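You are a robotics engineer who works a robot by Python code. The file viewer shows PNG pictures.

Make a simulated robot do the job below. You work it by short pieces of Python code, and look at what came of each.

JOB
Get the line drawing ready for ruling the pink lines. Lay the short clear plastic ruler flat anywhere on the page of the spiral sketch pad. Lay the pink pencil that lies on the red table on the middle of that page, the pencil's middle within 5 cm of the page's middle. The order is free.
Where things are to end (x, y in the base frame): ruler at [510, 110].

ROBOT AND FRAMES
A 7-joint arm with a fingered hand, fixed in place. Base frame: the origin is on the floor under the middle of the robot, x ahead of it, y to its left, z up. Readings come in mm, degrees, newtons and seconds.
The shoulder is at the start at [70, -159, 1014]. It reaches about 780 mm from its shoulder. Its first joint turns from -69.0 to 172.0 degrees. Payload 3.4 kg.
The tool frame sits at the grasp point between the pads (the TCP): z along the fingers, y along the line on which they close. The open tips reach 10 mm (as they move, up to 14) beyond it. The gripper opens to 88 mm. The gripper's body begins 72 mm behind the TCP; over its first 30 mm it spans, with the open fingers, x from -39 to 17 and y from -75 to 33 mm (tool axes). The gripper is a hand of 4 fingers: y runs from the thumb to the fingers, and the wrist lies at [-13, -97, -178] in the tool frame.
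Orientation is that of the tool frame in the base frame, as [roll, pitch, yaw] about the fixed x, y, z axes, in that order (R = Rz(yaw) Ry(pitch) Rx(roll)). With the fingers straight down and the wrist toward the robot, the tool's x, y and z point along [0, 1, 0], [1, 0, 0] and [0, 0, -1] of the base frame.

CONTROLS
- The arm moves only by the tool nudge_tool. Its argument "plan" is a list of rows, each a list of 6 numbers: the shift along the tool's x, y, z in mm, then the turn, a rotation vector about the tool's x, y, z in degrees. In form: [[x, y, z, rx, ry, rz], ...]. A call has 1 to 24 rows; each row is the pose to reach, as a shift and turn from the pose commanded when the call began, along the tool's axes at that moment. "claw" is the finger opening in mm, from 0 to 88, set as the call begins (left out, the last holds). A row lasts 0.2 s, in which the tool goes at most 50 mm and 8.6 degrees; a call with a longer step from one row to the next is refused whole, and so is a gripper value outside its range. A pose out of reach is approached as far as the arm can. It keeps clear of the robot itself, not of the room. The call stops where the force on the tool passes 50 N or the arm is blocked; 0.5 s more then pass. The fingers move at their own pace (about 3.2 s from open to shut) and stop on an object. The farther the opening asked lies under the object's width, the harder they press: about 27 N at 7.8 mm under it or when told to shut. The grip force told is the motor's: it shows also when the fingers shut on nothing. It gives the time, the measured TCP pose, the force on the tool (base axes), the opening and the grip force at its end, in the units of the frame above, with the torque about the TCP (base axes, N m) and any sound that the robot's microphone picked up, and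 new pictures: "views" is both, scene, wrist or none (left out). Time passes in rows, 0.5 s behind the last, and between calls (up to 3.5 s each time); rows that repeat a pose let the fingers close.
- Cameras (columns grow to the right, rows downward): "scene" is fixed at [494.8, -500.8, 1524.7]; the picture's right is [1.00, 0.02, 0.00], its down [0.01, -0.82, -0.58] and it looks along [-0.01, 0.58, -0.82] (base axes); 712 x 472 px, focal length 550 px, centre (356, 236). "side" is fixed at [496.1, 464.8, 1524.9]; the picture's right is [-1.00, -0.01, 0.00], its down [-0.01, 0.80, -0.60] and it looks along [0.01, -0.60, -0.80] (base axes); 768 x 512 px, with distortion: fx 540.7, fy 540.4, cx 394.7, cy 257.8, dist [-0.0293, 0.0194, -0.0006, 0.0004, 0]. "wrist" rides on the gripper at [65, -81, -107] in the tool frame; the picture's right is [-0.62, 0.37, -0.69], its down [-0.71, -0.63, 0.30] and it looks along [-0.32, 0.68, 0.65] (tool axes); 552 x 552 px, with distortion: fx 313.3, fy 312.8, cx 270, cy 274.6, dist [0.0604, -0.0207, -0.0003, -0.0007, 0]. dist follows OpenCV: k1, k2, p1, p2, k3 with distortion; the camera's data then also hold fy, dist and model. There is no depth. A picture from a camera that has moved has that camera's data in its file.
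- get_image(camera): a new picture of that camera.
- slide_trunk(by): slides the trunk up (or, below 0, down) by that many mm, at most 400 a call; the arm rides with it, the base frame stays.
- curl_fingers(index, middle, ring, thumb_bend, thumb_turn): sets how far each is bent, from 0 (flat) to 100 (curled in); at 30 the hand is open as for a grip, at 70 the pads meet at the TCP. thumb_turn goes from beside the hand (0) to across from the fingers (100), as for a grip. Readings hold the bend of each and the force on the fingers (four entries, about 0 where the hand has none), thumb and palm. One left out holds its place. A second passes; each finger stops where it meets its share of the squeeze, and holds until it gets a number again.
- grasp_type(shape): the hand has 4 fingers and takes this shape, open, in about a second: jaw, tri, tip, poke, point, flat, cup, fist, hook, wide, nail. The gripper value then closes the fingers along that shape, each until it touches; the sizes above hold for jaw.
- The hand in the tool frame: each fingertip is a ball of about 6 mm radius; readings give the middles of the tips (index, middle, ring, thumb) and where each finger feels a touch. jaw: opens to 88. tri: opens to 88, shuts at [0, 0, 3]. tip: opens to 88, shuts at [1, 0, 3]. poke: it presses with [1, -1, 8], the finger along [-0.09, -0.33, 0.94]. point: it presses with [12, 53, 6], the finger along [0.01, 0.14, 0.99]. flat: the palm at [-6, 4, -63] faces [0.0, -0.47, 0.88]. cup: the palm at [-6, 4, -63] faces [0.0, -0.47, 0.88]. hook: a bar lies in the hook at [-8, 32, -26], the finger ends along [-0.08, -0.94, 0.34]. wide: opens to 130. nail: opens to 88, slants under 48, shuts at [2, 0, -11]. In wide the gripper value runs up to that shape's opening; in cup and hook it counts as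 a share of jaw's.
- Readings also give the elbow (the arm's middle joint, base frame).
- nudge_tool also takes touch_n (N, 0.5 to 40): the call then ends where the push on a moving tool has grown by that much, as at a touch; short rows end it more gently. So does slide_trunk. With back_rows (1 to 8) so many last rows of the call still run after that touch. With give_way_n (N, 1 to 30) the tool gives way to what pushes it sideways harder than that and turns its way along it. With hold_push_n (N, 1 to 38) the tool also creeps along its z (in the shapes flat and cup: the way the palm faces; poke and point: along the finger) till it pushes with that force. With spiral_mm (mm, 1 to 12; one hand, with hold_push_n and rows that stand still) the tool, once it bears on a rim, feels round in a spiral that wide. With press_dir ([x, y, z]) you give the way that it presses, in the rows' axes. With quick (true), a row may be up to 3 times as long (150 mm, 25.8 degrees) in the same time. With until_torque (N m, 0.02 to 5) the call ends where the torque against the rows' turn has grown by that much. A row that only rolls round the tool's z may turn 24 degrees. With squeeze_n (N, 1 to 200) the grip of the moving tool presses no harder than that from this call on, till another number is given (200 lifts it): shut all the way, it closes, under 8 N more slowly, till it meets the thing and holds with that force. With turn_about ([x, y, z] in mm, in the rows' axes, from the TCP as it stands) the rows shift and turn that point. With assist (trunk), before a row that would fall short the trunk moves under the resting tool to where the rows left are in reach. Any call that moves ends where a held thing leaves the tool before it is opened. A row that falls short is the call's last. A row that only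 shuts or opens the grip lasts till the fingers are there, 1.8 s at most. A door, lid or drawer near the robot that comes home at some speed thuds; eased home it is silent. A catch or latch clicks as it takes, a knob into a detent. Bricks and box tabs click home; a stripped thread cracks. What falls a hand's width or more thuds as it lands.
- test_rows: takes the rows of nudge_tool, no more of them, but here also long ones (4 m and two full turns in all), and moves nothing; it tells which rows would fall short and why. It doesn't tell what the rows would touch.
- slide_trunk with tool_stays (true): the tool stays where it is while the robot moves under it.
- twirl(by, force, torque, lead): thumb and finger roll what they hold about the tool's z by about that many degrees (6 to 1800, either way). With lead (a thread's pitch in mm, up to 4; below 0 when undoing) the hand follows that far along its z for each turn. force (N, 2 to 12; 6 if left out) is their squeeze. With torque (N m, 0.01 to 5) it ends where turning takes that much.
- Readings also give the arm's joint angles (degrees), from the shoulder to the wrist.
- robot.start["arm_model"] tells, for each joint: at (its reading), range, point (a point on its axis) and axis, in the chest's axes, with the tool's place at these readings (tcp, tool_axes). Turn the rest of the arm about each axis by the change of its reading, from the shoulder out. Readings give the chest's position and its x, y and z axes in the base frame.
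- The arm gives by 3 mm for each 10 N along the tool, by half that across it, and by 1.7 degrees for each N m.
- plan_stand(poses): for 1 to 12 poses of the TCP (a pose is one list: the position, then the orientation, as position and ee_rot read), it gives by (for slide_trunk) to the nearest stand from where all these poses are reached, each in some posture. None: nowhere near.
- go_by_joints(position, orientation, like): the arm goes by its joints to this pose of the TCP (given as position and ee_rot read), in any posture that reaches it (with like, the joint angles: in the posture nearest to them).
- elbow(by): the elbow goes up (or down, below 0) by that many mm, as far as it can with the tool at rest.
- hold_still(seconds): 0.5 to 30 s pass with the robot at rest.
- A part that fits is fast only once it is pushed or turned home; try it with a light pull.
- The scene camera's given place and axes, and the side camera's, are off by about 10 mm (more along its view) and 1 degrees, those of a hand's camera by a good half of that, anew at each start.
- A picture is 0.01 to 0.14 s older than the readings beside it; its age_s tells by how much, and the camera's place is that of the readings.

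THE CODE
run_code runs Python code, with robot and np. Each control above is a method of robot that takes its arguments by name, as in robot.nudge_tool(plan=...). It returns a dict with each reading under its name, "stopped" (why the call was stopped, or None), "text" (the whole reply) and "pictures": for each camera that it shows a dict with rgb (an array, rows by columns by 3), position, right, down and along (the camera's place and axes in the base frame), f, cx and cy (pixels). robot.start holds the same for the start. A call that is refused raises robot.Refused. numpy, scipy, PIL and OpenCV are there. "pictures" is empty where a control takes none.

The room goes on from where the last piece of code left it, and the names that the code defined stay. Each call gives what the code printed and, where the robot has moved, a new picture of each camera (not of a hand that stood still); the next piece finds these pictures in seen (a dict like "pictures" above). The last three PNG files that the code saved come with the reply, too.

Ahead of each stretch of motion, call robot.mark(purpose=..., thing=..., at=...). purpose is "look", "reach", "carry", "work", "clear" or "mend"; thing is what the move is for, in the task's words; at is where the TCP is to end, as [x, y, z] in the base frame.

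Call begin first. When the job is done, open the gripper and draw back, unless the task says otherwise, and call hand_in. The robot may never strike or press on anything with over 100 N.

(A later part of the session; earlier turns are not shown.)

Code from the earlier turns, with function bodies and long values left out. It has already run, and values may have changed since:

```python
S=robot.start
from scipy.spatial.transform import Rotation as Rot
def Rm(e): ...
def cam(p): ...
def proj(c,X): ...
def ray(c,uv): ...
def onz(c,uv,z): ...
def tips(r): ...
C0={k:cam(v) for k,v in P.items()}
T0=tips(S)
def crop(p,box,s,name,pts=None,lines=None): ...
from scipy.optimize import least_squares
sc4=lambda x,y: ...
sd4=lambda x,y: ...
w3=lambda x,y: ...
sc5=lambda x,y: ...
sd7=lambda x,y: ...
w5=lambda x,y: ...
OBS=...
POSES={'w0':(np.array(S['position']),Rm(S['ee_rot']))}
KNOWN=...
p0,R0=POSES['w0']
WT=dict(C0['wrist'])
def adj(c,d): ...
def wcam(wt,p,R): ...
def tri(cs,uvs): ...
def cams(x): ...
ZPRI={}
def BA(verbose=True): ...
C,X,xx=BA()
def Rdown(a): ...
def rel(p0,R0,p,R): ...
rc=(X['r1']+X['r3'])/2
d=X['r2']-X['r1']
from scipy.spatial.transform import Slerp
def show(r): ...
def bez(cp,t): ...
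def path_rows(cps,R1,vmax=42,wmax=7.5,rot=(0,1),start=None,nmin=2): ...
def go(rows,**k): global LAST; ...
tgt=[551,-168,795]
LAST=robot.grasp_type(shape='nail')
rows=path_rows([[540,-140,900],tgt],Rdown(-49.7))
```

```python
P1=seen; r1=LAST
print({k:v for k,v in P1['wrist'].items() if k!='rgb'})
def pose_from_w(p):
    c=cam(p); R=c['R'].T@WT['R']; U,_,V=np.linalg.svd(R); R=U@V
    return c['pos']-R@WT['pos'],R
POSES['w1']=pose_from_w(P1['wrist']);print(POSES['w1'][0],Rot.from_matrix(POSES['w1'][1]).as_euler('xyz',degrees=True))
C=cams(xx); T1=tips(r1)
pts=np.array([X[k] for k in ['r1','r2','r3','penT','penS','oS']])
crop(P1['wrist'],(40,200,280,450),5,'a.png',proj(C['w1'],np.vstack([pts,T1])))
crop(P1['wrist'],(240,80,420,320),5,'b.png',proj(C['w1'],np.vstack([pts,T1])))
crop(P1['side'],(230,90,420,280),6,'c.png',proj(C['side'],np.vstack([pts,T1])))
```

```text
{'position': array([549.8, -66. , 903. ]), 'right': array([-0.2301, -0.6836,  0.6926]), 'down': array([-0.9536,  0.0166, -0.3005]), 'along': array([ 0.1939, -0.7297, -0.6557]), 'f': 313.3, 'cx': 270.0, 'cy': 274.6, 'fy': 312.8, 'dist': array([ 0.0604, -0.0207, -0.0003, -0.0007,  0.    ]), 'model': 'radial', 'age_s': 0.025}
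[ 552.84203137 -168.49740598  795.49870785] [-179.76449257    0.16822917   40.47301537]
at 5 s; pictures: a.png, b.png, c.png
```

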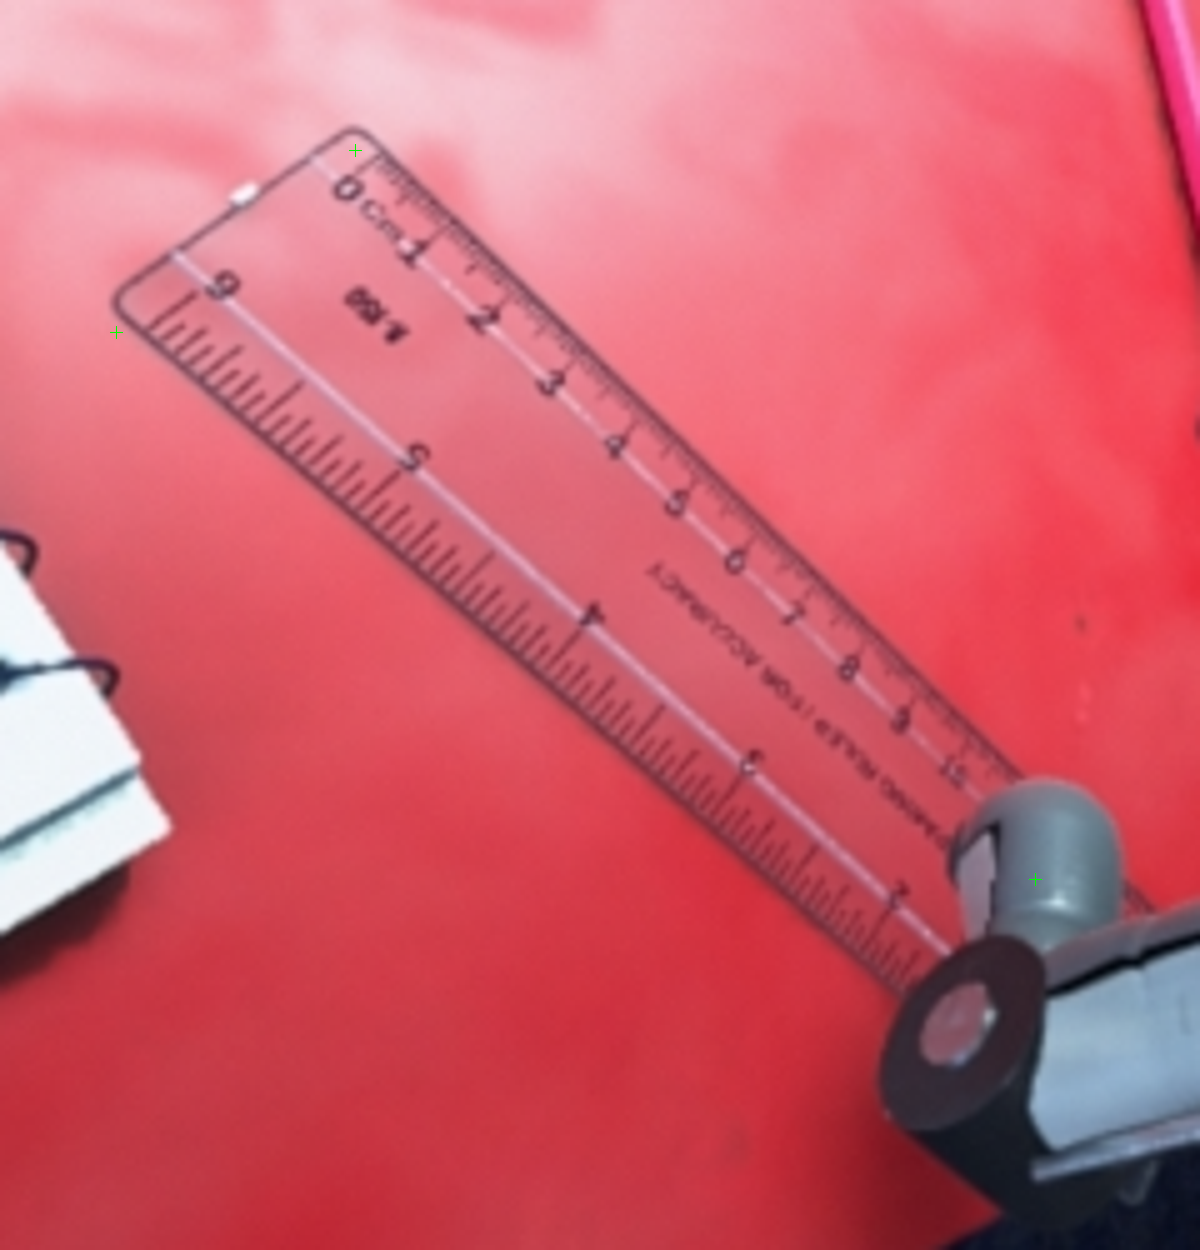

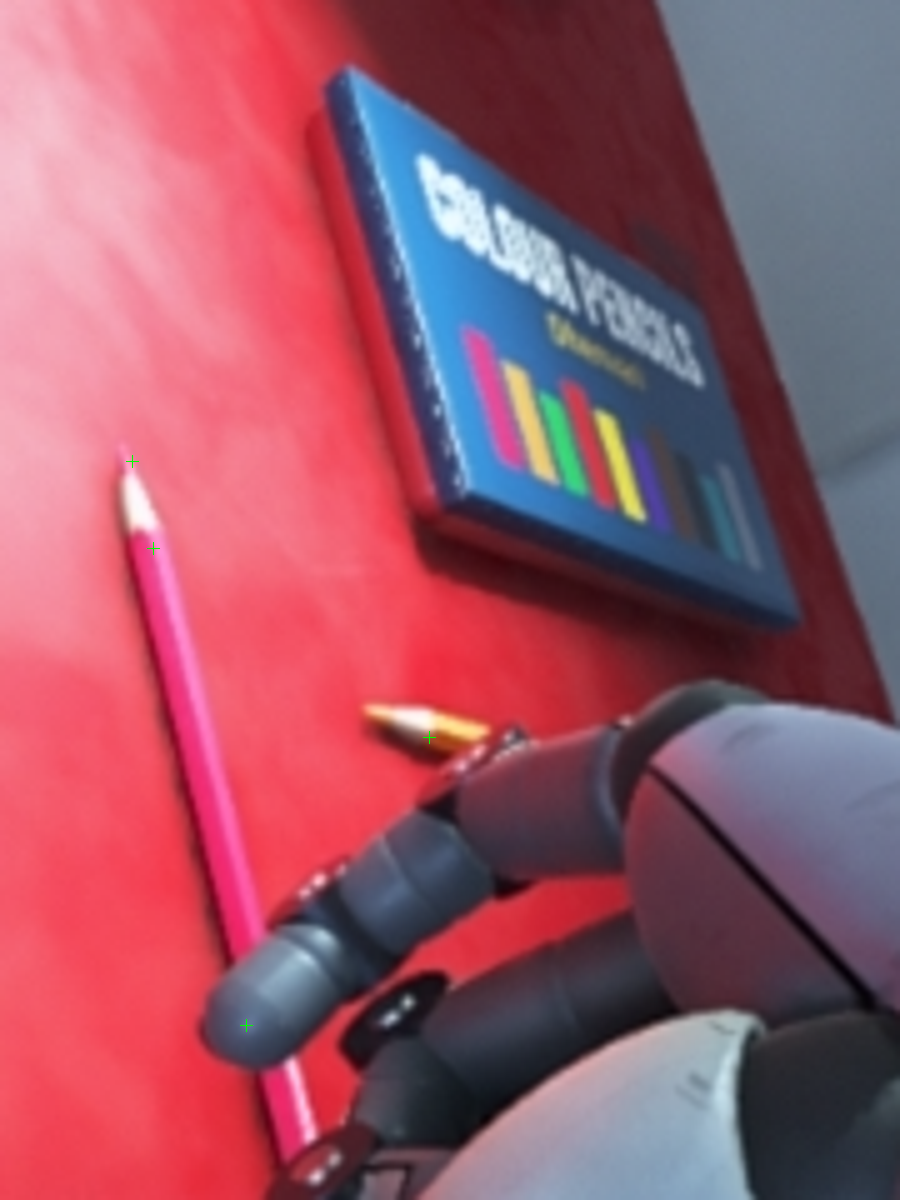

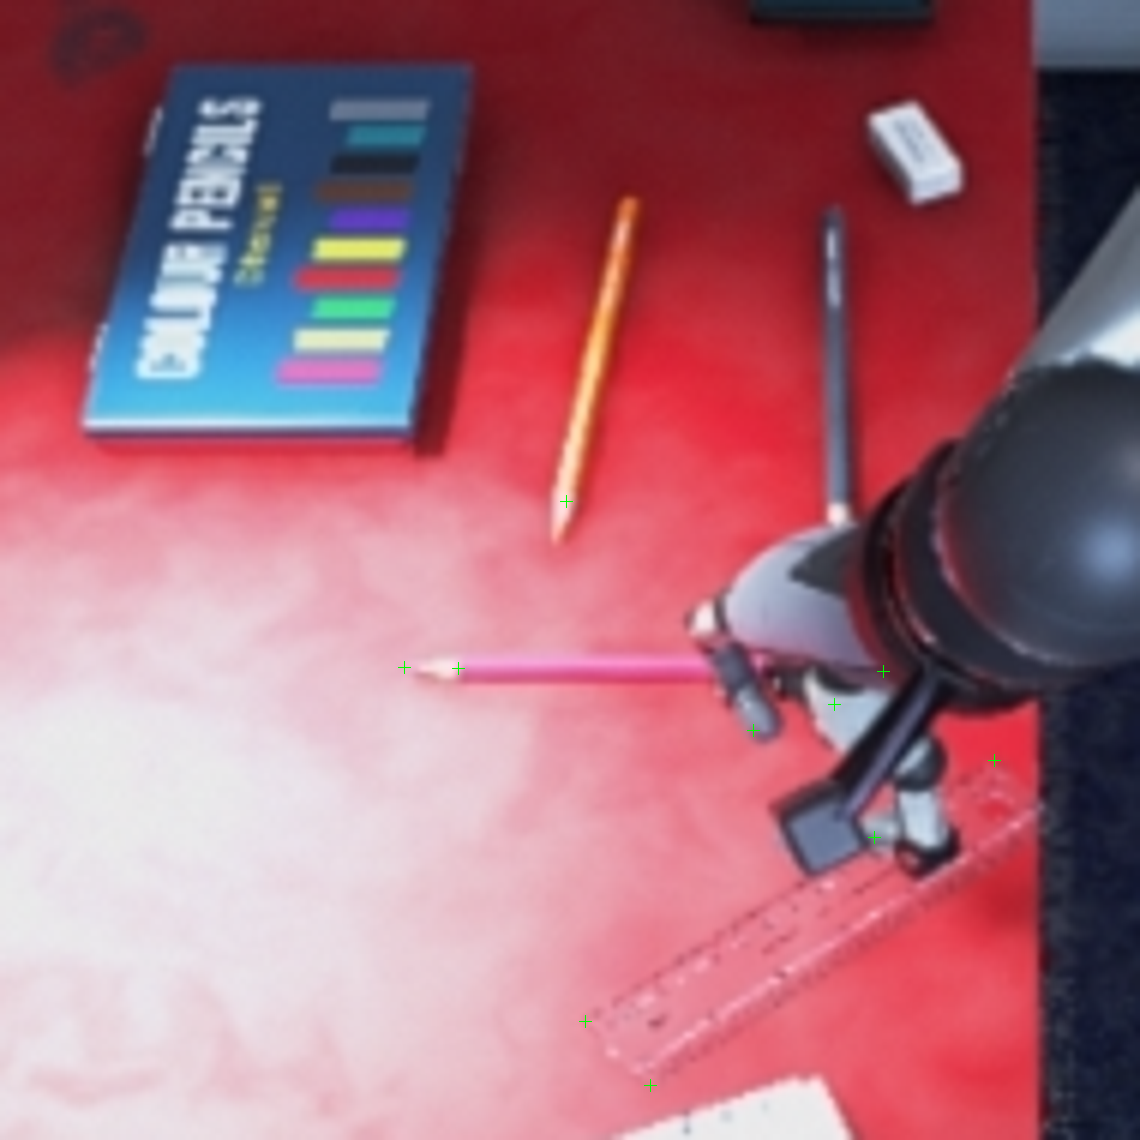

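```python
wa=lambda x,y:(40+x/5,200+y/5); wb=lambda x,y:(240+x/5,80+y/5); s6=lambda x,y:(230+x/6,90+y/6)
POSES['w1']=((POSES['w1'][0]+np.array(r1['position']))/2, Rot.from_matrix([POSES['w1'][1],Rm(r1['ee_rot'])]).mean().as_matrix())
OBS['r2'][1]['w1']=wa(354,121);OBS['r3'][1]['w1']=wa(105,303)
OBS['penT'][1]['w1']=wb(122,440);OBS['penS'][1]['w1']=wb(145,530);OBS['oS'][1]['w1']=wb(434,724)
OBS['box1']=(None,{'side':s6(410,420),'w1':wb(465,493),'w0':w5(682,265)},1.2)
OBS['box2']=(None,{'side':s6(84,420),'w1':wb(350,65),'w0':w5(703,45)},1.2)
OBS['boxY']=(None,{'side':s6(359,249),'w1':wb(620,466),'w0':w5(786,320)},.6)
OBS['boxG']=(None,{'side':s6(353,308),'w1':wb(562,445),'w0':w5(750,282)},.6)
OBS['nub']=('tab',{'side':sd7(433,667),'scene':sc5(603,219),'w1':wa(243,194)},.6)
KNOWN+= [('w1',T1[0],wb(255,1018),1.5),('w1',T1[3],wa(1050,850),3),('side',T1[0],s6(762,722),1)]
C,X,xx=BA()
for z in (740,742,744,746):
    a,b,c=[onz(C['w1'],wa(*u),z) for u in [(347,188),(676,503),(953,772)]]
    e,f=[onz(C['w1'],wa(*u),z) for u in [(415,457),(897,893)]]
    print(z,np.linalg.norm(a-b),np.linalg.norm(b-c),np.linalg.norm(e-f)/3)
```

```text
cost 17.145789802379728 cams [  4.1 -14.8  10.9  -0.9   0.4  -0.    0.5  -3.8  16.1  -0.7   0.2  -0.1  -0.1   2.7  -7.9  -0.3  -0.2   0.4] z [742.5 752.8] [2.1 2. ]
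padA [635.2 254.6 752.9] [2.  1.5 2.1] {'scene': [0.0, 0.1], 'side': [0.0, 0.1], 'w0': [-0.0, 0.0]}
padB [751.7 -17.2 752.7] [1.8 2.1 2.1] {'scene': [-0.0, -0.2], 'side': [0.0, -0.2], 'w0': [0.1, -0.1]}
padC [442.4 172.3 752.6] [1.5 1.2 2.1] {'scene': [-0.0, -0.9], 'side': [-0.3, -0.3], 'w0': [-0.1, 0.2]}
l1 [567.2 142.  752.8] [1.5 1.3 2.1] {'scene': [-0.2, -0.0], 'side': [-0.0, -0.0], 'w0': [0.1, -0.1]}
l0 [596.6  72.8 753.2] [1.5 1.6 2.1] {'scene': [0.2, 0.6], 'side': [-0.2, 0.1], 'w0': [-0.8, 0.2]}
l2 [666.3 102.7 752.8] [1.9 1.8 2.1] {'scene': [0.1, -0.1], 'side': [0.1, 0.1], 'w0': [0.2, 0.1]}
l3 [528.8  43.9 752.8] [1.5 1.7 2.1] {'scene': [-0.3, 0.1], 'side': [0.1, -0.4], 'w0': [-0.1, -0.5]}
penE [ 522.4 -269.4  746.1] [1.  2.2 2.2] {'scene': [0.3, -0.1], 'side': [-0.0, 0.3], 'w0': [0.2, 0.4]}
penT [ 696.  -268.4  746. ] [1.6 2.7 2.2] {'scene': [0.1, -0.5], 'side': [-0.7, -0.0], 'w0': [0.2, -0.3], 'w1': [0.4, 0.5]}
penS [ 678.2 -268.4  746. ] [1.3 2.5 2.2] {'scene': [0.0, -0.1], 'side': [-0.3, 0.0], 'w0': [0.1, -0.1], 'w1': [0.1, 0.2]}
p1 [757.8 323.3 743. ] [2.7 2.  2.3] {'scene': [0.1, -0.1], 'w0': [-0.1, 0.1]}
p2 [548.2 307.7 743. ] [2.1 1.3 2.2] {'scene': [0.1, -0.1], 'w0': [-0.0, 0.1]}
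p3 [746.7 470.5 742.9] [3.2 2.2 2.3] {'scene': [-0.1, 0.2], 'w0': [0.1, -0.1]}
hole [ 503.1 -211.5  743.1] [1.  1.9 2.2] {'scene': [0.2, 0.1], 'side': [0.2, 0.1]}
r1 [ 503.8 -232.3  742.7] [1.1 2.2 2.2] {'scene': [-0.7, -0.3], 'side': [-0.2, -0.6], 'w0': [0.3, -0.4]}
r2 [ 625.1 -128.4  743. ] [1.1 1.7 2.2] {'scene': [0.1, 0.1], 'side': [0.1, -0.2], 'w1': [-0.1, 0.0]}
r3 [ 603.6 -104.1  743. ] [1.  1.5 2.3] {'scene': [-0.3, 0.1], 'side': [0.3, 0.7], 'w1': [0.1, -0.2]}
oS [ 649.8 -347.5  746.2] [1.6 3.7 2.2] {'side': [0.4, -1.1], 'w0': [0.4, 0.0], 'w1': [-1.1, -0.0]}
gS [ 557.  -345.   746.2] [1.7 3.3 2.2] {'side': [0.0, -0.1], 'w0': [-0.1, -0.0]}
box1 [ 705.3 -374.1  756.5] [3.4 6.7 4.2] {'side': [-0.3, 0.1], 'w1': [0.4, 0.1], 'w0': [-0.7, -0.1]}
box2 [ 815.4 -371.1  759. ] [3.8 5.4 3.4] {'side': [-0.0, 0.2], 'w1': [-0.1, 0.0], 'w0': [0.4, 0.0]}
boxY [ 732.9 -461.8  758.6] [2.3 4.9 2.9] {'side': [0.0, -0.2], 'w1': [0.1, 0.1], 'w0': [-0.2, -0.4]}
boxG [ 731.3 -430.   758.1] [2.2 4.6 2.8] {'side': [-0.1, 0.1], 'w1': [0.1, 0.1], 'w0': [-0.0, -0.1]}
nub [ 615.6 -116.6  743.2] [1.  1.6 2.2] {'side': [0.4, 0.0], 'scene': [-0.1, 1.0], 'w1': [-0.1, -0.1]}
scene [-1.3  0.1]
scene [ 1.3 -1.5]
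side [ 0.3 -0.1]
side [-0.6 -0.7]
w0 [ 1.3 -0.6]
w0 [ 0.7 -1.4]
w0 [0.7 1.5]
w0 [ 4.4 -8.3]
w1 [-1. -0.]
w1 [-2.5  3.1]
side [0.1 1.1]
740 49.59122714445126 50.74077426215683 25.58215646272008
742 48.99806551824913 50.13386288066548 25.276167794906247
744 48.40490389204709 49.5269514991741 24.970179127092425
746 47.81174226584502 48.92004011768268 24.66419045927866
at 5 s; pictures: none, as the robot has not moved
```

```python
for z in (741,742,743.5):
    e1=[onz(C['w1'],wa(*u),z) for u in [(385,150),(1020,778)]]
    e2=[onz(C['w1'],wa(*u),z) for u in [(135,328),(897,995)]]
    d1=e1[0]-e1[1];d2=e2[0]-e2[1];u=d1/np.linalg.norm(d1)+d2/np.linalg.norm(d2);u/=np.linalg.norm(u);n=np.array([u[1],-u[0],0])
    m3=onz(C['w1'],wa(751,762),z); m75=onz(C['w1'],wa(822,641),z)
    cn=(np.mean(e1,0)+np.mean(e2,0))@n/2
    c=u*((m3+m75)@u/2)+n*cn
    print(z,np.degrees(np.arctan2(d1[1],d1[0])),np.degrees(np.arctan2(d2[1],d2[0])),'w',(np.mean(e1,0)-np.mean(e2,0))@n,c,m3@u,m75@u)
print((X['r1']+X['r3'])/2,(T1[0]+T1[3])/2)
```

```text
741 40.41698194998013 40.58984462987537 w 32.8603084985111 [ 554.4717342  -168.85807249    0.        ] 311.235266417802 312.6246669926432
742 40.41698194998019 40.58984462987541 w 32.66260473677329 [ 554.41641648 -168.2061553     0.        ] 311.6208001728762 313.00184143118145
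743.5 40.41698194998015 40.58984462987539 w 32.36604909416667 [ 554.3334399  -167.22827951    0.        ] 312.19910080548846 313.5676030889899
[ 553.72652941 -168.18668883  742.83798747] [ 553.11348958 -168.30008417  805.6982233 ]
at 5 s; pictures: none, as the robot has not moved
```

```python
Rr=Rdown(-49.5)
off=np.array([1.3,-0.25,0])
g=np.array([554,-168.4,746])-Rr@off
robot.mark(purpose='reach',thing='short clear plastic ruler',at=[float(g[0]),float(g[1]),738.])
r=go(path_rows([g],Rr,vmax=16))
r=go([[0,0,0,0,0,0]]*5,hold_push_n=3)
print(r['text'])
```

```text
stopped None
t 6.2
position [553.6, -167.3, 746.2]
ee_rot [-179.9, -0.1, 40.3]
wrist_force [-0.6, 0.5, 0.0]
moment [-0.01, 0.0, 0.01]
grip_width 43.6
grasp_force 0.1
bend [57.0, 93.0, 95.0, 38.0, 100.0]
finger forces [0.0, 0.0, 0.0, 0.0, 0.1, 0.0]
fingertips [[1.5, 27.8, -9.7], [-6.3, -2.8, -40.3], [-21.3, -6.6, -46.6], [1.0, -28.3, -10.9]]
joint angles [109.6, 31.2, 46.7, 96.5, 67.4, 71.4, -58.7]
elbow [313.2, -286.3, 1078.7]
joints allow a turn about the tool's z of [100.0, -70.0]
tips [[572.7, -187.6, 755.9], [547.0, -169.3, 786.5], [533.1, -176.2, 792.8], [536.1, -145.1, 757.2]]
stopped None
t 7.6
position [554.2, -166.9, 740.9]
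ee_rot [180.0, -0.1, 40.3]
wrist_force [-0.4, 0.8, -0.5]
moment [-0.02, 0.0, -0.01]
grip_width 43.6
grasp_force 0.1
bend [57.0, 93.0, 95.0, 38.0, 100.0]
finger forces [0.0, 0.0, 0.1, 0.1, 0.0, 0.0]
fingertips [[1.5, 27.8, -9.7], [-6.3, -2.8, -40.3], [-21.3, -6.6, -46.6], [1.0, -28.3, -10.9]]
joint angles [108.9, 31.0, 46.4, 96.2, 66.9, 70.9, -58.2]
elbow [314.1, -283.9, 1074.6]
mean force [-0.04, 0.02, 0.21]
joints allow a turn about the tool's z of [100.0, -70.0]
tips [[573.3, -187.1, 750.6], [547.5, -168.9, 781.2], [533.6, -175.7, 787.5], [536.6, -144.7, 751.8]]
t: 7.6
position: [554.2, -166.9, 740.9]
ee_rot: [180.0, -0.1, 40.3]
wrist_force: [-0.4, 0.8, -0.5]
mean force: [-0.04, 0.02, 0.21]
moment: [-0.02, 0.0, -0.01]
grip_width: 43.6
grasp_force: 0.1
shape: nail
bend: [57.0, 93.0, 95.0, 38.0, 100.0]
finger forces: [0.0, 0.0, 0.1, 0.1, 0.0, 0.0]
fingertips: [[1.5, 27.8, -9.7], [-6.3, -2.8, -40.3], [-21.3, -6.6, -46.6], [1.0, -28.3, -10.9]]
joint angles: [108.9, 31.0, 46.4, 96.2, 66.9, 70.9, -58.2]
elbow: [314.1, -283.9, 1074.6]
joints allow a turn about the tool's z of: [100.0, -70.0]
trunk travel left (down, up): [-636.0, 204.0]
chest position: [1.7, -0.3, 1013.8]
chest axes: [[1.0, 0.0, -0.0009], [0.0, 1.0, 0.0011], [0.0009, -0.0011, 1.0]]
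at 8 s; pictures: scene, wrist, side
```

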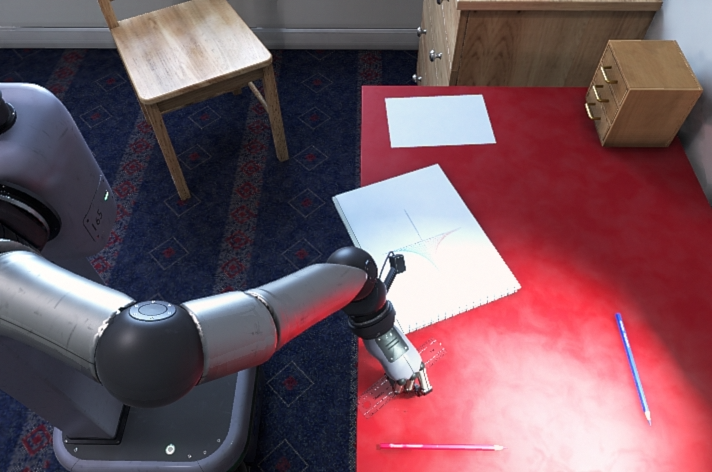

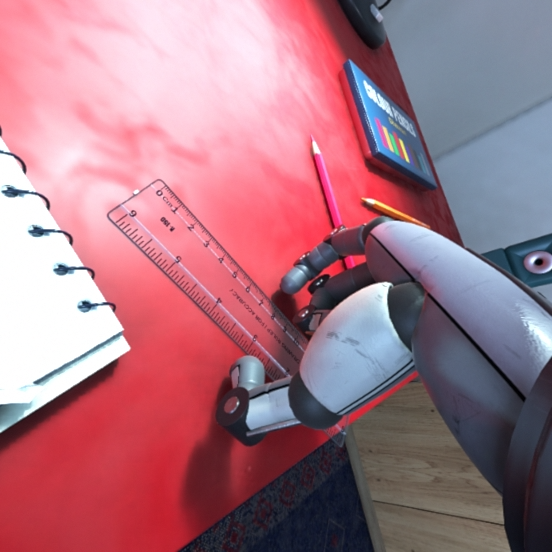

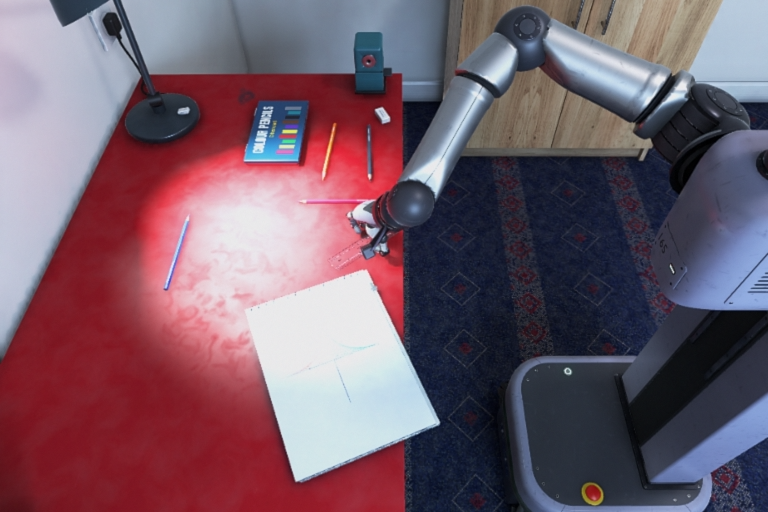

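```python
P2=seen;r2=LAST
pw=pose_from_w(P2['wrist'])
POSES['w2']=((pw[0]+np.array(r2['position']))/2, Rot.from_matrix([pw[1],Rm(r2['ee_rot'])]).mean().as_matrix())
C=cams(xx);T2=tips(r2)
pts=np.array([X[k] for k in ['r1','r2','r3','penT','penS','oS','nub']])
G=T2[[0,3]].copy();G[:,2]=741
crop(P2['wrist'],(90,120,370,460),4,'a.png',proj(C['w2'],np.vstack([pts,T2[[0,3]],G])))
```

```text
at 8 s; pictures: a.png
```

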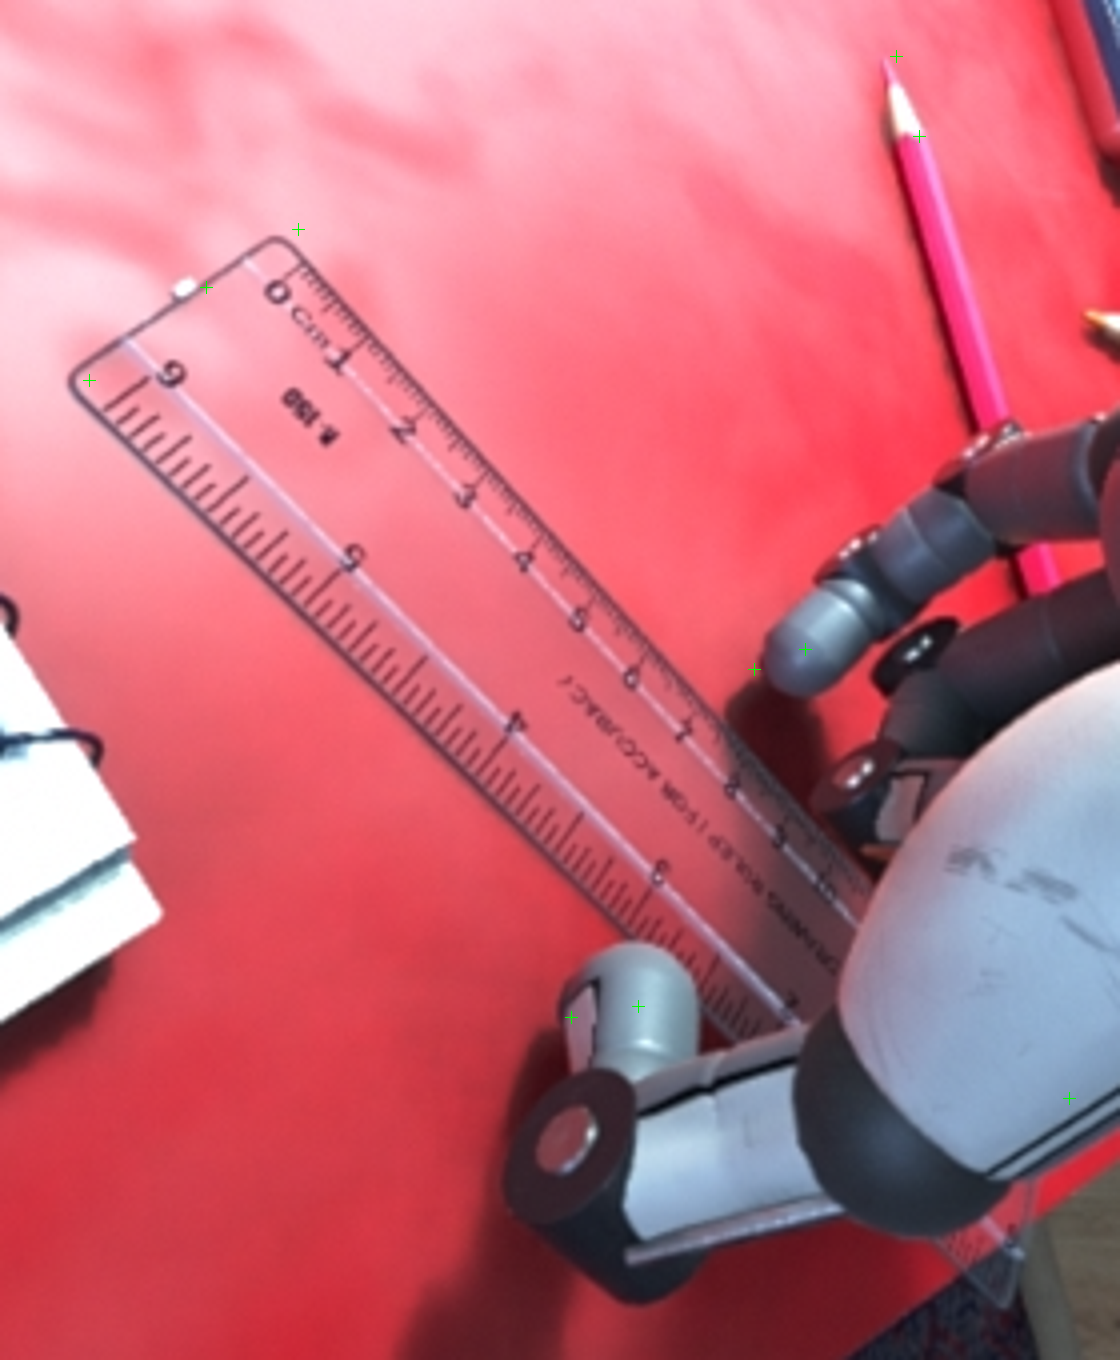

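```python
wc=lambda x,y:(90+x/4,120+y/4)
OBS['r2'][1]['w2']=wc(278,230);OBS['r3'][1]['w2']=wc(62,381);OBS['nub'][1]['w2']=wc(184,289)
OBS['penT'][1]['w2']=wc(885,56);OBS['penS'][1]['w2']=wc(908,137)
OBS['r4']=('tab',{'w2':wc(1006,1314),'w0':w5(293,632)},1.2)
for n,a,b in [('n0',(347,188),(277,293)),('n5',(676,503),(578,620)),('n8',(849,667),(732,786)),('i6',(222,284),(172,373)),('i5',(415,457),(351,557)),('i3',(751,762),(659,871))]:
    OBS[n]=('tab',{'w1':wa(*a),'w2':wc(*b)},.6)
C,X,xx=BA()
print((X['r1']+X['r3']+X['r2']+X['r4'])/4,(T2[0]+T2[3])/2)
for z in (739,741,743):
    e1=[onz(C['w2'],wc(*u),z) for u in [(305,258),(868,884)]]
    e2=[onz(C['w2'],wc(*u),z) for u in [(90,408),(628,938)]]
    print(z,((np.array(e1+e2)-POSES['w2'][0])@POSES['w2'][1]).round(1).tolist())
```

```text
cost 48.43794173023888 cams [  5.9 -14.9   4.7  -0.7   0.5   0.1   0.1  -5.7  12.4  -0.5   0.2   0.    1.6   3.   -8.6  -0.4   0.2   0.6] z [737.7 748.6] [1.5 1.5]
padA [636.  256.3 748.7] [2.  1.5 1.6] {'scene': [0.1, 0.2], 'side': [0.1, 0.2], 'w0': [0.1, -0.0]}
padB [754.2 -17.2 748.4] [1.7 2.1 1.6] {'scene': [-0.3, -0.1], 'side': [-0.0, -0.1], 'w0': [0.5, -0.3]}
padC [441.7 172.4 748.4] [1.4 1.2 1.7] {'scene': [0.0, -0.6], 'side': [-0.3, -0.4], 'w0': [-0.2, 0.1]}
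l1 [567.7 142.5 748.6] [1.5 1.3 1.6] {'scene': [-0.2, 0.1], 'side': [0.0, -0.0], 'w0': [0.0, -0.2]}
l0 [597.6  72.8 748.9] [1.5 1.6 1.7] {'scene': [0.1, 0.8], 'side': [-0.1, 0.1], 'w0': [-0.8, 0.0]}
l2 [667.7 103.2 748.6] [1.8 1.9 1.6] {'scene': [0.0, 0.0], 'side': [0.2, 0.2], 'w0': [0.3, -0.0]}
l3 [529.1  43.4 748.6] [1.6 1.7 1.7] {'scene': [-0.4, 0.3], 'side': [0.1, -0.4], 'w0': [-0.2, -0.7]}
penE [ 523.6 -272.3  741.4] [1.  1.8 1.6] {'scene': [0.2, -0.1], 'side': [-0.1, 0.2], 'w0': [0.2, 0.4]}
penT [ 699.6 -271.3  741.6] [1.3 2.4 1.6] {'scene': [0.4, -0.3], 'side': [-1.3, -0.4], 'w0': [1.0, -0.5], 'w1': [-0.7, 0.3], 'w2': [0.2, 0.9]}
penS [ 681.2 -271.2  741.7] [1.  2.3 1.6] {'scene': [0.0, -0.0], 'side': [-0.7, -0.4], 'w0': [0.8, -0.2], 'w1': [-0.9, 0.1], 'w2': [0.1, 0.4]}
p1 [759.4 326.3 738.2] [2.7 1.9 1.6] {'scene': [0.0, -0.0], 'w0': [0.0, 0.0]}
p2 [548.2 309.8 738.3] [2.  1.3 1.6] {'scene': [0.2, -0.0], 'w0': [-0.1, 0.1]}
p3 [748.  475.1 738.1] [3.1 2.1 1.7] {'scene': [-0.1, -0.0], 'w0': [0.1, -0.1]}
hole [ 504.  -213.9  738.4] [0.9 1.6 1.7] {'scene': [0.1, 0.1], 'side': [0.2, 0.1]}
r1 [ 504.7 -235.   738. ] [1.1 1.8 1.7] {'scene': [-0.7, -0.3], 'side': [-0.2, -0.6], 'w0': [0.2, -0.4]}
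r2 [ 627.5 -129.2  738.3] [1.  1.6 1.6] {'scene': [0.3, -0.1], 'side': [-0.3, 0.1], 'w1': [-1.3, -0.7], 'w2': [0.9, 0.8]}
r3 [ 605.5 -104.3  738.1] [1.  1.6 1.6] {'scene': [-0.2, -0.3], 'side': [-0.0, 1.3], 'w1': [-1.4, -1.3], 'w2': [1.8, 0.5]}
oS [ 652.1 -350.5  741.5] [1.5 3.9 1.7] {'side': [0.3, -1.2], 'w0': [0.8, 0.1], 'w1': [-2.6, 0.0]}
gS [ 558.5 -347.8  741.4] [1.7 3.  1.7] {'side': [-0.0, -0.0], 'w0': [-0.0, -0.0]}
box1 [ 706.5 -374.1  754.4] [3.3 6.5 4. ] {'side': [0.0, 0.1], 'w1': [-0.1, 0.0], 'w0': [0.2, -0.0]}
box2 [ 817.6 -371.3  756.7] [3.8 5.4 3.3] {'side': [0.2, 0.0], 'w1': [-0.5, 0.1], 'w0': [1.6, -0.0]}
boxY [ 734.6 -461.9  756.1] [2.3 5.  2.7] {'side': [0.3, -0.1], 'w1': [-0.3, 0.1], 'w0': [0.7, -0.3]}
boxG [ 733.  -430.2  755.7] [2.2 4.6 2.7] {'side': [0.2, 0.0], 'w1': [-0.3, -0.0], 'w0': [0.9, -0.0]}
nub [ 617.6 -117.   738.5] [1.  1.6 1.6] {'side': [0.1, 0.5], 'scene': [-0.1, 0.6], 'w1': [-1.8, -0.9], 'w2': [0.7, 0.4]}
r4 [ 482.4 -209.4  738.5] [1.  2.  1.7] {'w2': [-0.3, -0.3], 'w0': [-0.6, 1.1]}
n0 [ 619.5 -127.6  738.2] [1.  1.7 1.7] {'w1': [-1.2, -1.0], 'w2': [0.7, 0.5]}
n5 [ 581.1 -160.7  738.1] [0.8 1.6 1.6] {'w1': [-0.6, -0.6], 'w2': [0.5, 0.4]}
n8 [ 557.8 -181.2  738.1] [0.6 1.6 1.6] {'w1': [-0.3, -0.2], 'w2': [0.3, 0.1]}
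i6 [ 607.8 -114.4  738.2] [1.  1.6 1.7] {'w1': [-1.3, -1.2], 'w2': [0.7, 0.6]}
i5 [ 588.6 -130.8  738.1] [0.9 1.6 1.7] {'w1': [-1.3, -1.0], 'w2': [0.8, 0.5]}
i3 [ 548.9 -165.1  738. ] [0.7 1.6 1.6] {'w1': [-0.5, -0.4], 'w2': [0.4, 0.3]}
scene [-1.1 -0.1]
scene [ 2.1 -1.8]
side [ 0.3 -0.6]
side [-1.2 -0.9]
w0 [ 1.1 -0.9]
w0 [ 0.4 -1.7]
w0 [0.4 1.1]
w0 [  2.8 -10.3]
w1 [-1.7 -0.5]
w1 [-4.1  1.8]
side [0.7 0.4]
[ 555.01845968 -169.47953051  738.20868248] [ 554.97792612 -165.91247419  751.20216597]
739 [[76.4, 18.7, 1.1], [-33.5, 19.6, 0.9], [76.4, -14.9, 1.1], [-3.0, -14.6, 0.9]]
741 [[76.2, 16.8, -0.9], [-31.8, 17.7, -1.1], [76.1, -16.2, -0.9], [-1.8, -15.9, -1.1]]
743 [[75.9, 15.0, -2.9], [-30.1, 15.8, -3.1], [75.9, -17.5, -2.9], [-0.6, -17.2, -3.1]]
at 8 s; pictures: none, as the robot has not moved
```

```python
r=go([[0,1,1.5,0,0,0],[0,2,3,0,0,0]]+[[0,2,3,0,0,0]]*4,hold_push_n=3)
```

```text
stopped None
t 9.0
position [554.2, -169.0, 735.7]
ee_rot [180.0, -0.2, 40.3]
wrist_force [-0.8, 0.0, 3.6]
moment [0.01, 0.02, 0.02]
grip_width 43.5
grasp_force 0.0
bend [57.0, 93.0, 95.0, 38.0, 100.0]
finger forces [1.5, 0.0, 0.0, 0.0, 2.2, 0.1]
fingertips [[0.2, 27.7, -11.2], [-6.3, -2.8, -40.3], [-21.3, -6.6, -46.6], [-0.2, -27.2, -10.1]]
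joint angles [108.2, 30.8, 46.1, 95.5, 66.4, 70.3, -58.0]
elbow [315.5, -282.8, 1074.2]
mean force [-0.38, 0.13, 3.46]
touch [[3.5, 26.1, -5.0], None, None, [-1.6, -25.0, -4.0]]
joints allow a turn about the tool's z of [100.0, -70.0]
tips [[572.2, -190.0, 746.9], [547.5, -171.0, 776.0], [533.6, -177.8, 782.2], [536.4, -148.4, 745.8]]
at 9 s; pictures: scene, wrist, side
```

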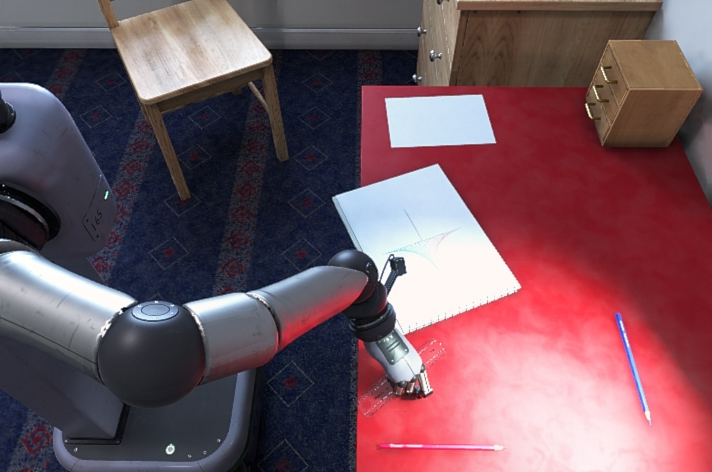

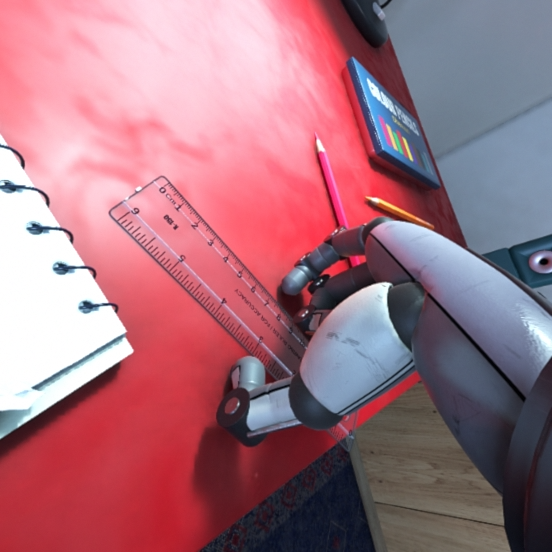

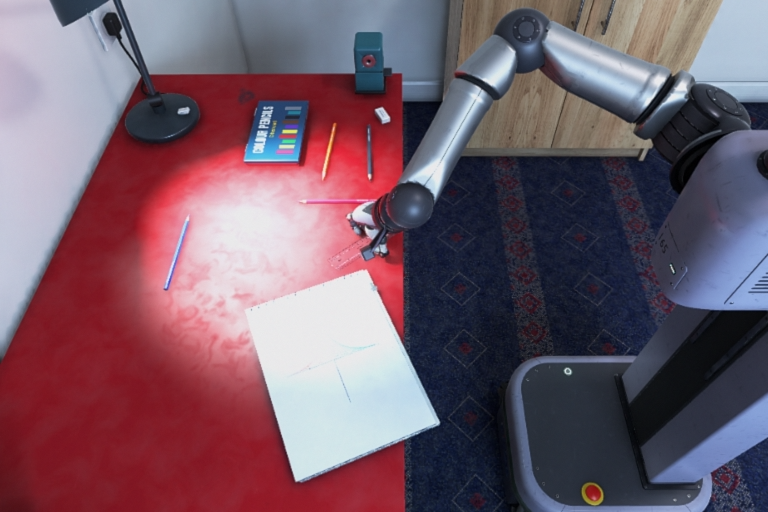

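```python
P3=seen;r3=LAST
r=go([[0,0,0,0,0,0]]*8,claw=0,squeeze_n=5,hold_push_n=3)
```

```text
stopped None
t 12.0
position [553.8, -169.0, 735.8]
ee_rot [180.0, -0.2, 40.3]
wrist_force [0.1, 0.2, 4.7]
moment [0.0, -0.02, 0.0]
grip_width 26.6
grasp_force 4.7
bend [71.0, 99.0, 100.0, 43.0, 100.0]
finger forces [8.1, 0.1, 0.1, 0.0, 7.7, 0.0]
fingertips [[2.2, 16.1, -9.7], [-7.3, -2.6, -47.6], [-21.1, -4.3, -52.9], [1.6, -24.1, -11.0]]
joint angles [108.3, 30.8, 46.1, 95.6, 66.4, 70.3, -57.9]
elbow [315.5, -282.8, 1074.2]
mean force [-0.81, 0.65, 2.97]
touch [[-0.1, 12.4, -5.4], None, None, [-2.1, -20.7, -5.1]]
joints allow a turn about the tool's z of [100.0, -70.0]
tips [[565.9, -179.9, 745.5], [546.4, -171.8, 783.4], [534.8, -179.5, 788.6], [539.4, -149.6, 746.8]]
at 12 s; pictures: scene, wrist, side
```

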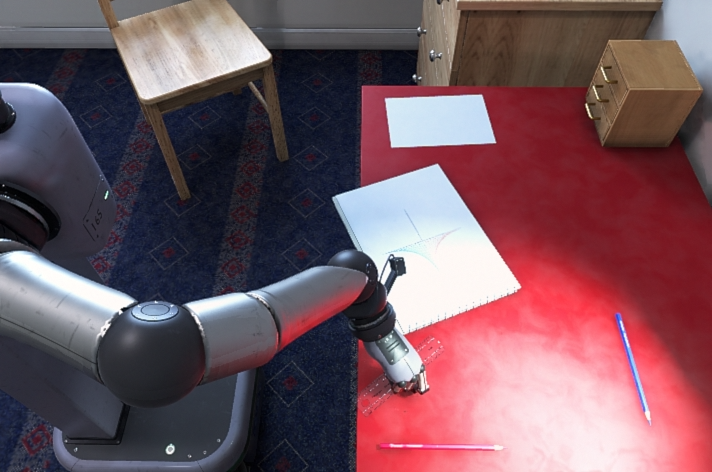

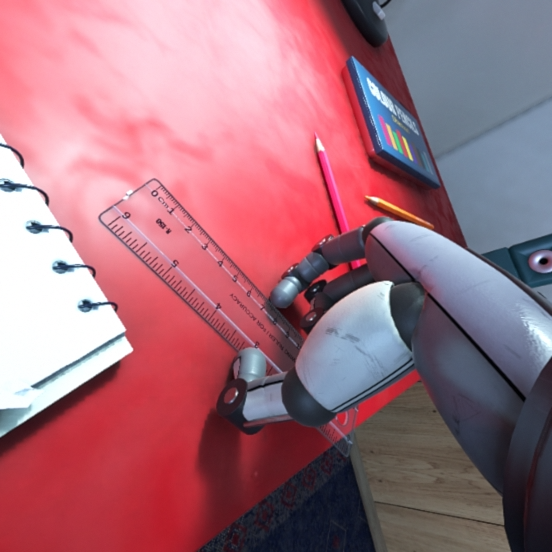

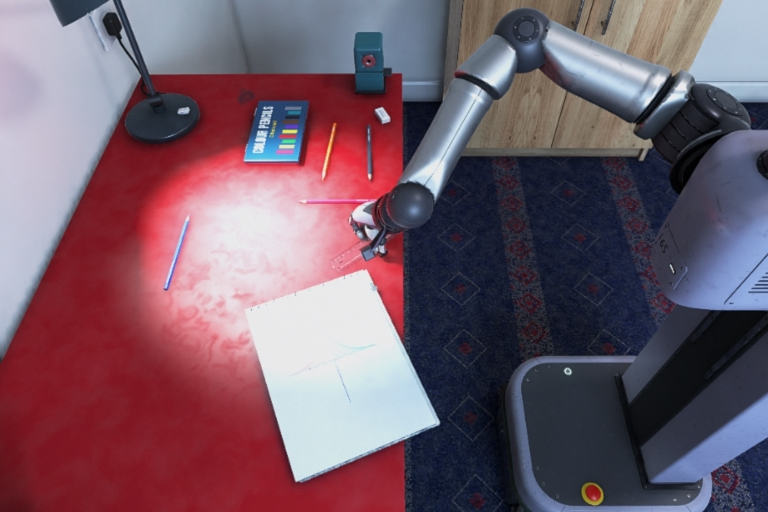

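```python
P4=seen;r4=LAST
robot.mark(purpose='carry',thing='short clear plastic ruler',at=[553.8,-169.,776.])
r=go([[0,0,-8*i,0,0,0] for i in range(1,6)],views='wrist')
crop(P4['wrist'],(90,150,380,470),3,'a.png')
crop(r['pictures']['wrist'],(90,150,380,470),3,'b.png')
```

```text
stopped stopped in row 4: the held thing left the tool; the commanded pose is now the measured one
t 13.2
position [555.8, -169.6, 763.6]
ee_rot [-179.9, -0.2, 40.3]
wrist_force [-0.5, -0.7, -0.6]
moment [-0.02, 0.03, 0.05]
grip_width 11.5
grasp_force 0.1
bend [74.0, 94.0, 95.0, 50.0, 100.0]
finger forces [0.0, 0.1, 0.0, 0.1, 0.0, 0.1]
fingertips [[3.4, 7.2, -9.4], [-8.5, -2.4, -39.1], [-21.4, -5.6, -47.3], [2.0, -17.3, -11.6]]
joint angles [112.0, 32.0, 46.9, 97.3, 69.1, 72.2, -60.4]
elbow [310.1, -290.1, 1088.1]
joints allow a turn about the tool's z of [110.0, -70.0]
stopped in row 4 the held thing left the tool; the commanded pose is now the measured one
tips [[563.0, -172.9, 773.0], [547.7, -173.4, 802.7], [535.8, -179.3, 810.8], [546.1, -155.2, 775.2]]
at 13 s; pictures: scene, wrist, side, a.png, b.png
```

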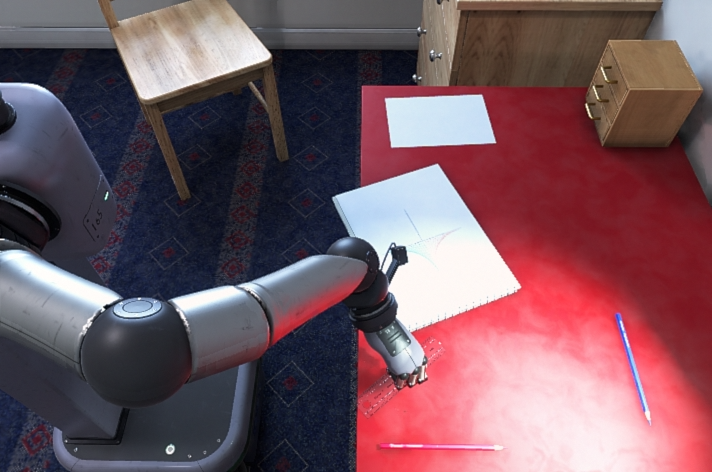

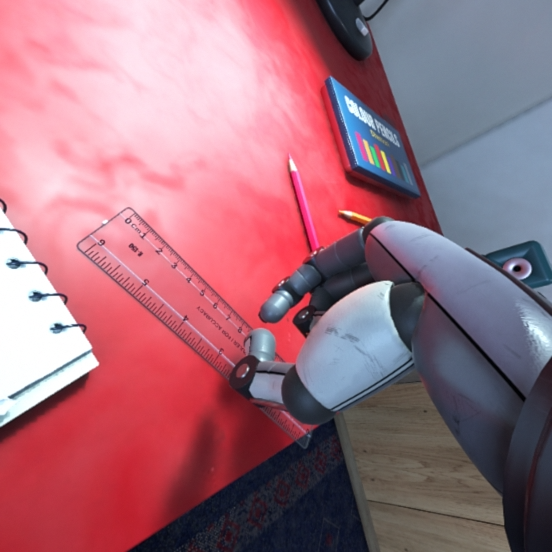

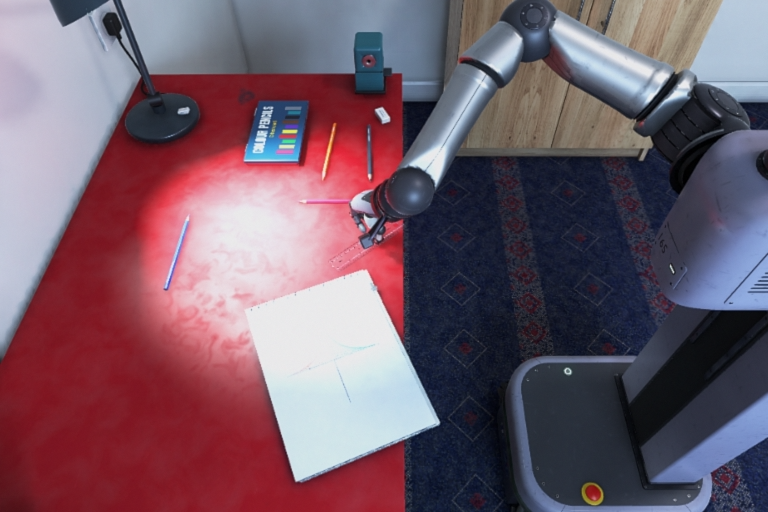

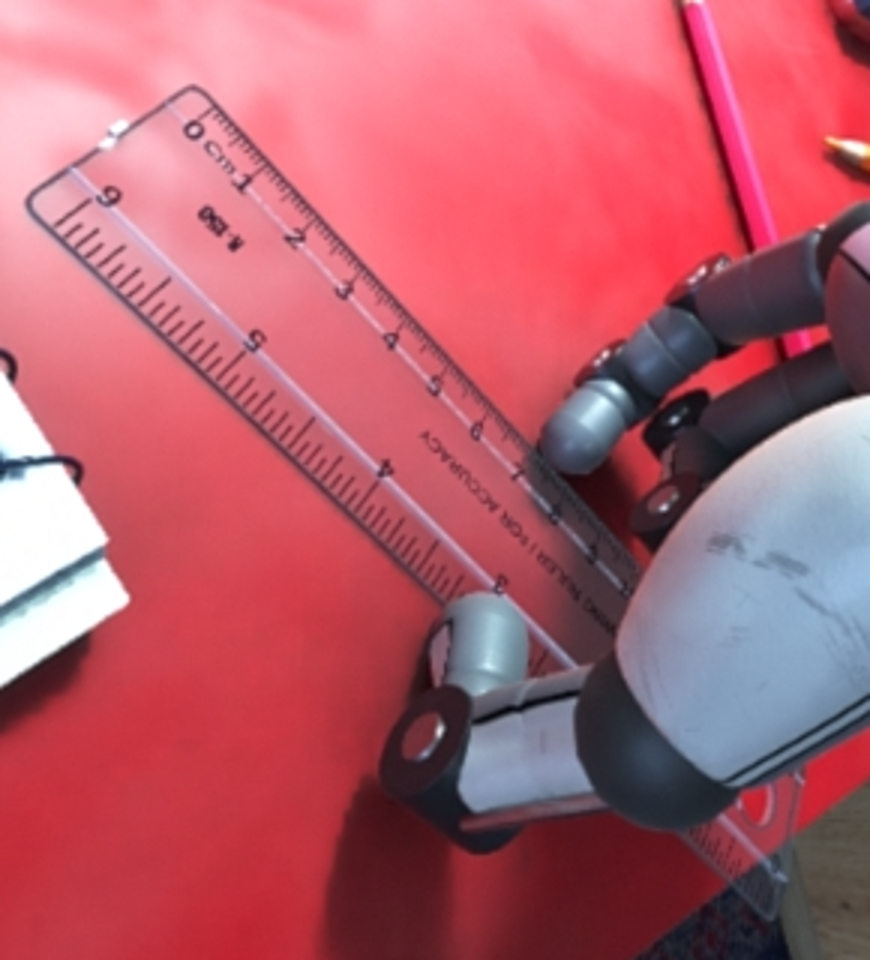

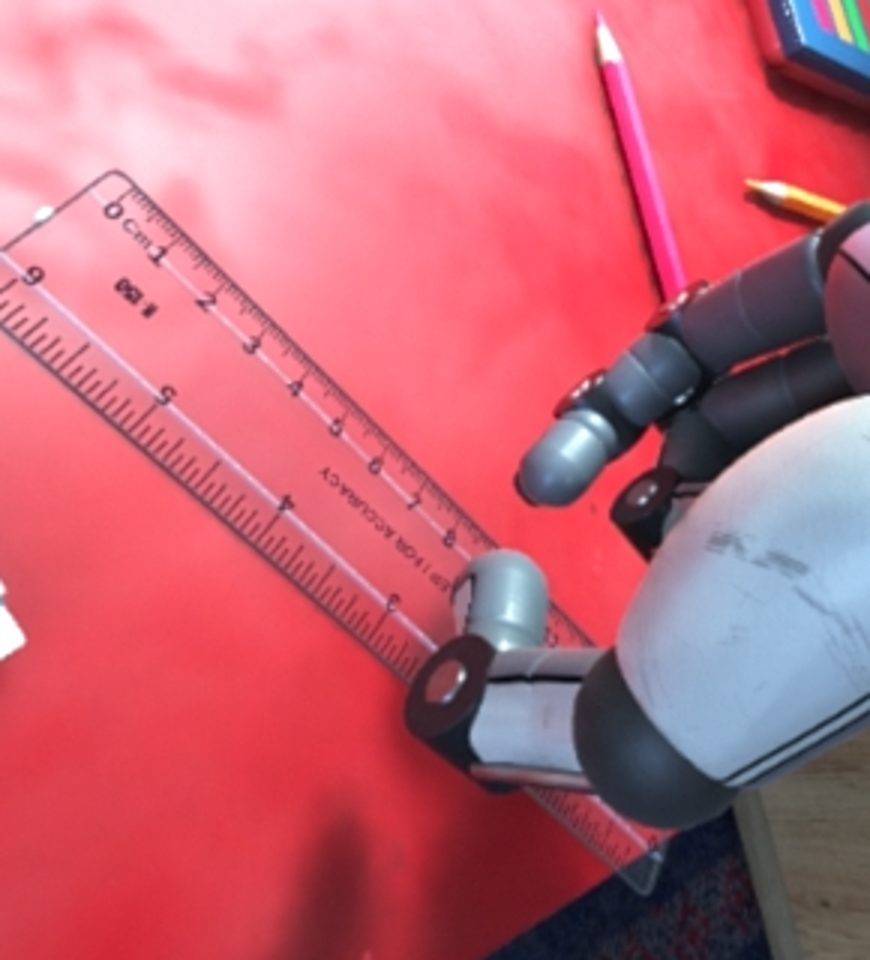

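```python
P5=seen;r5=LAST
def avg(camname,n=6):
    ps=[robot.get_image(camera=camname)['pictures'][camname] for i in range(n)]
    p=dict(ps[0]);p['rgb']=np.mean([q['rgb'].astype(float) for q in ps],0).round().astype(np.uint8);return p
W5=avg('wrist',4)
crop(W5,(220,260,330,410),8,'a.png')
crop(P4['wrist'],(210,260,320,410),8,'b.png')
crop(P4['wrist'],(90,170,200,270),10,'c.png')
```

```text
at 13 s; pictures: a.png, b.png, c.png
```

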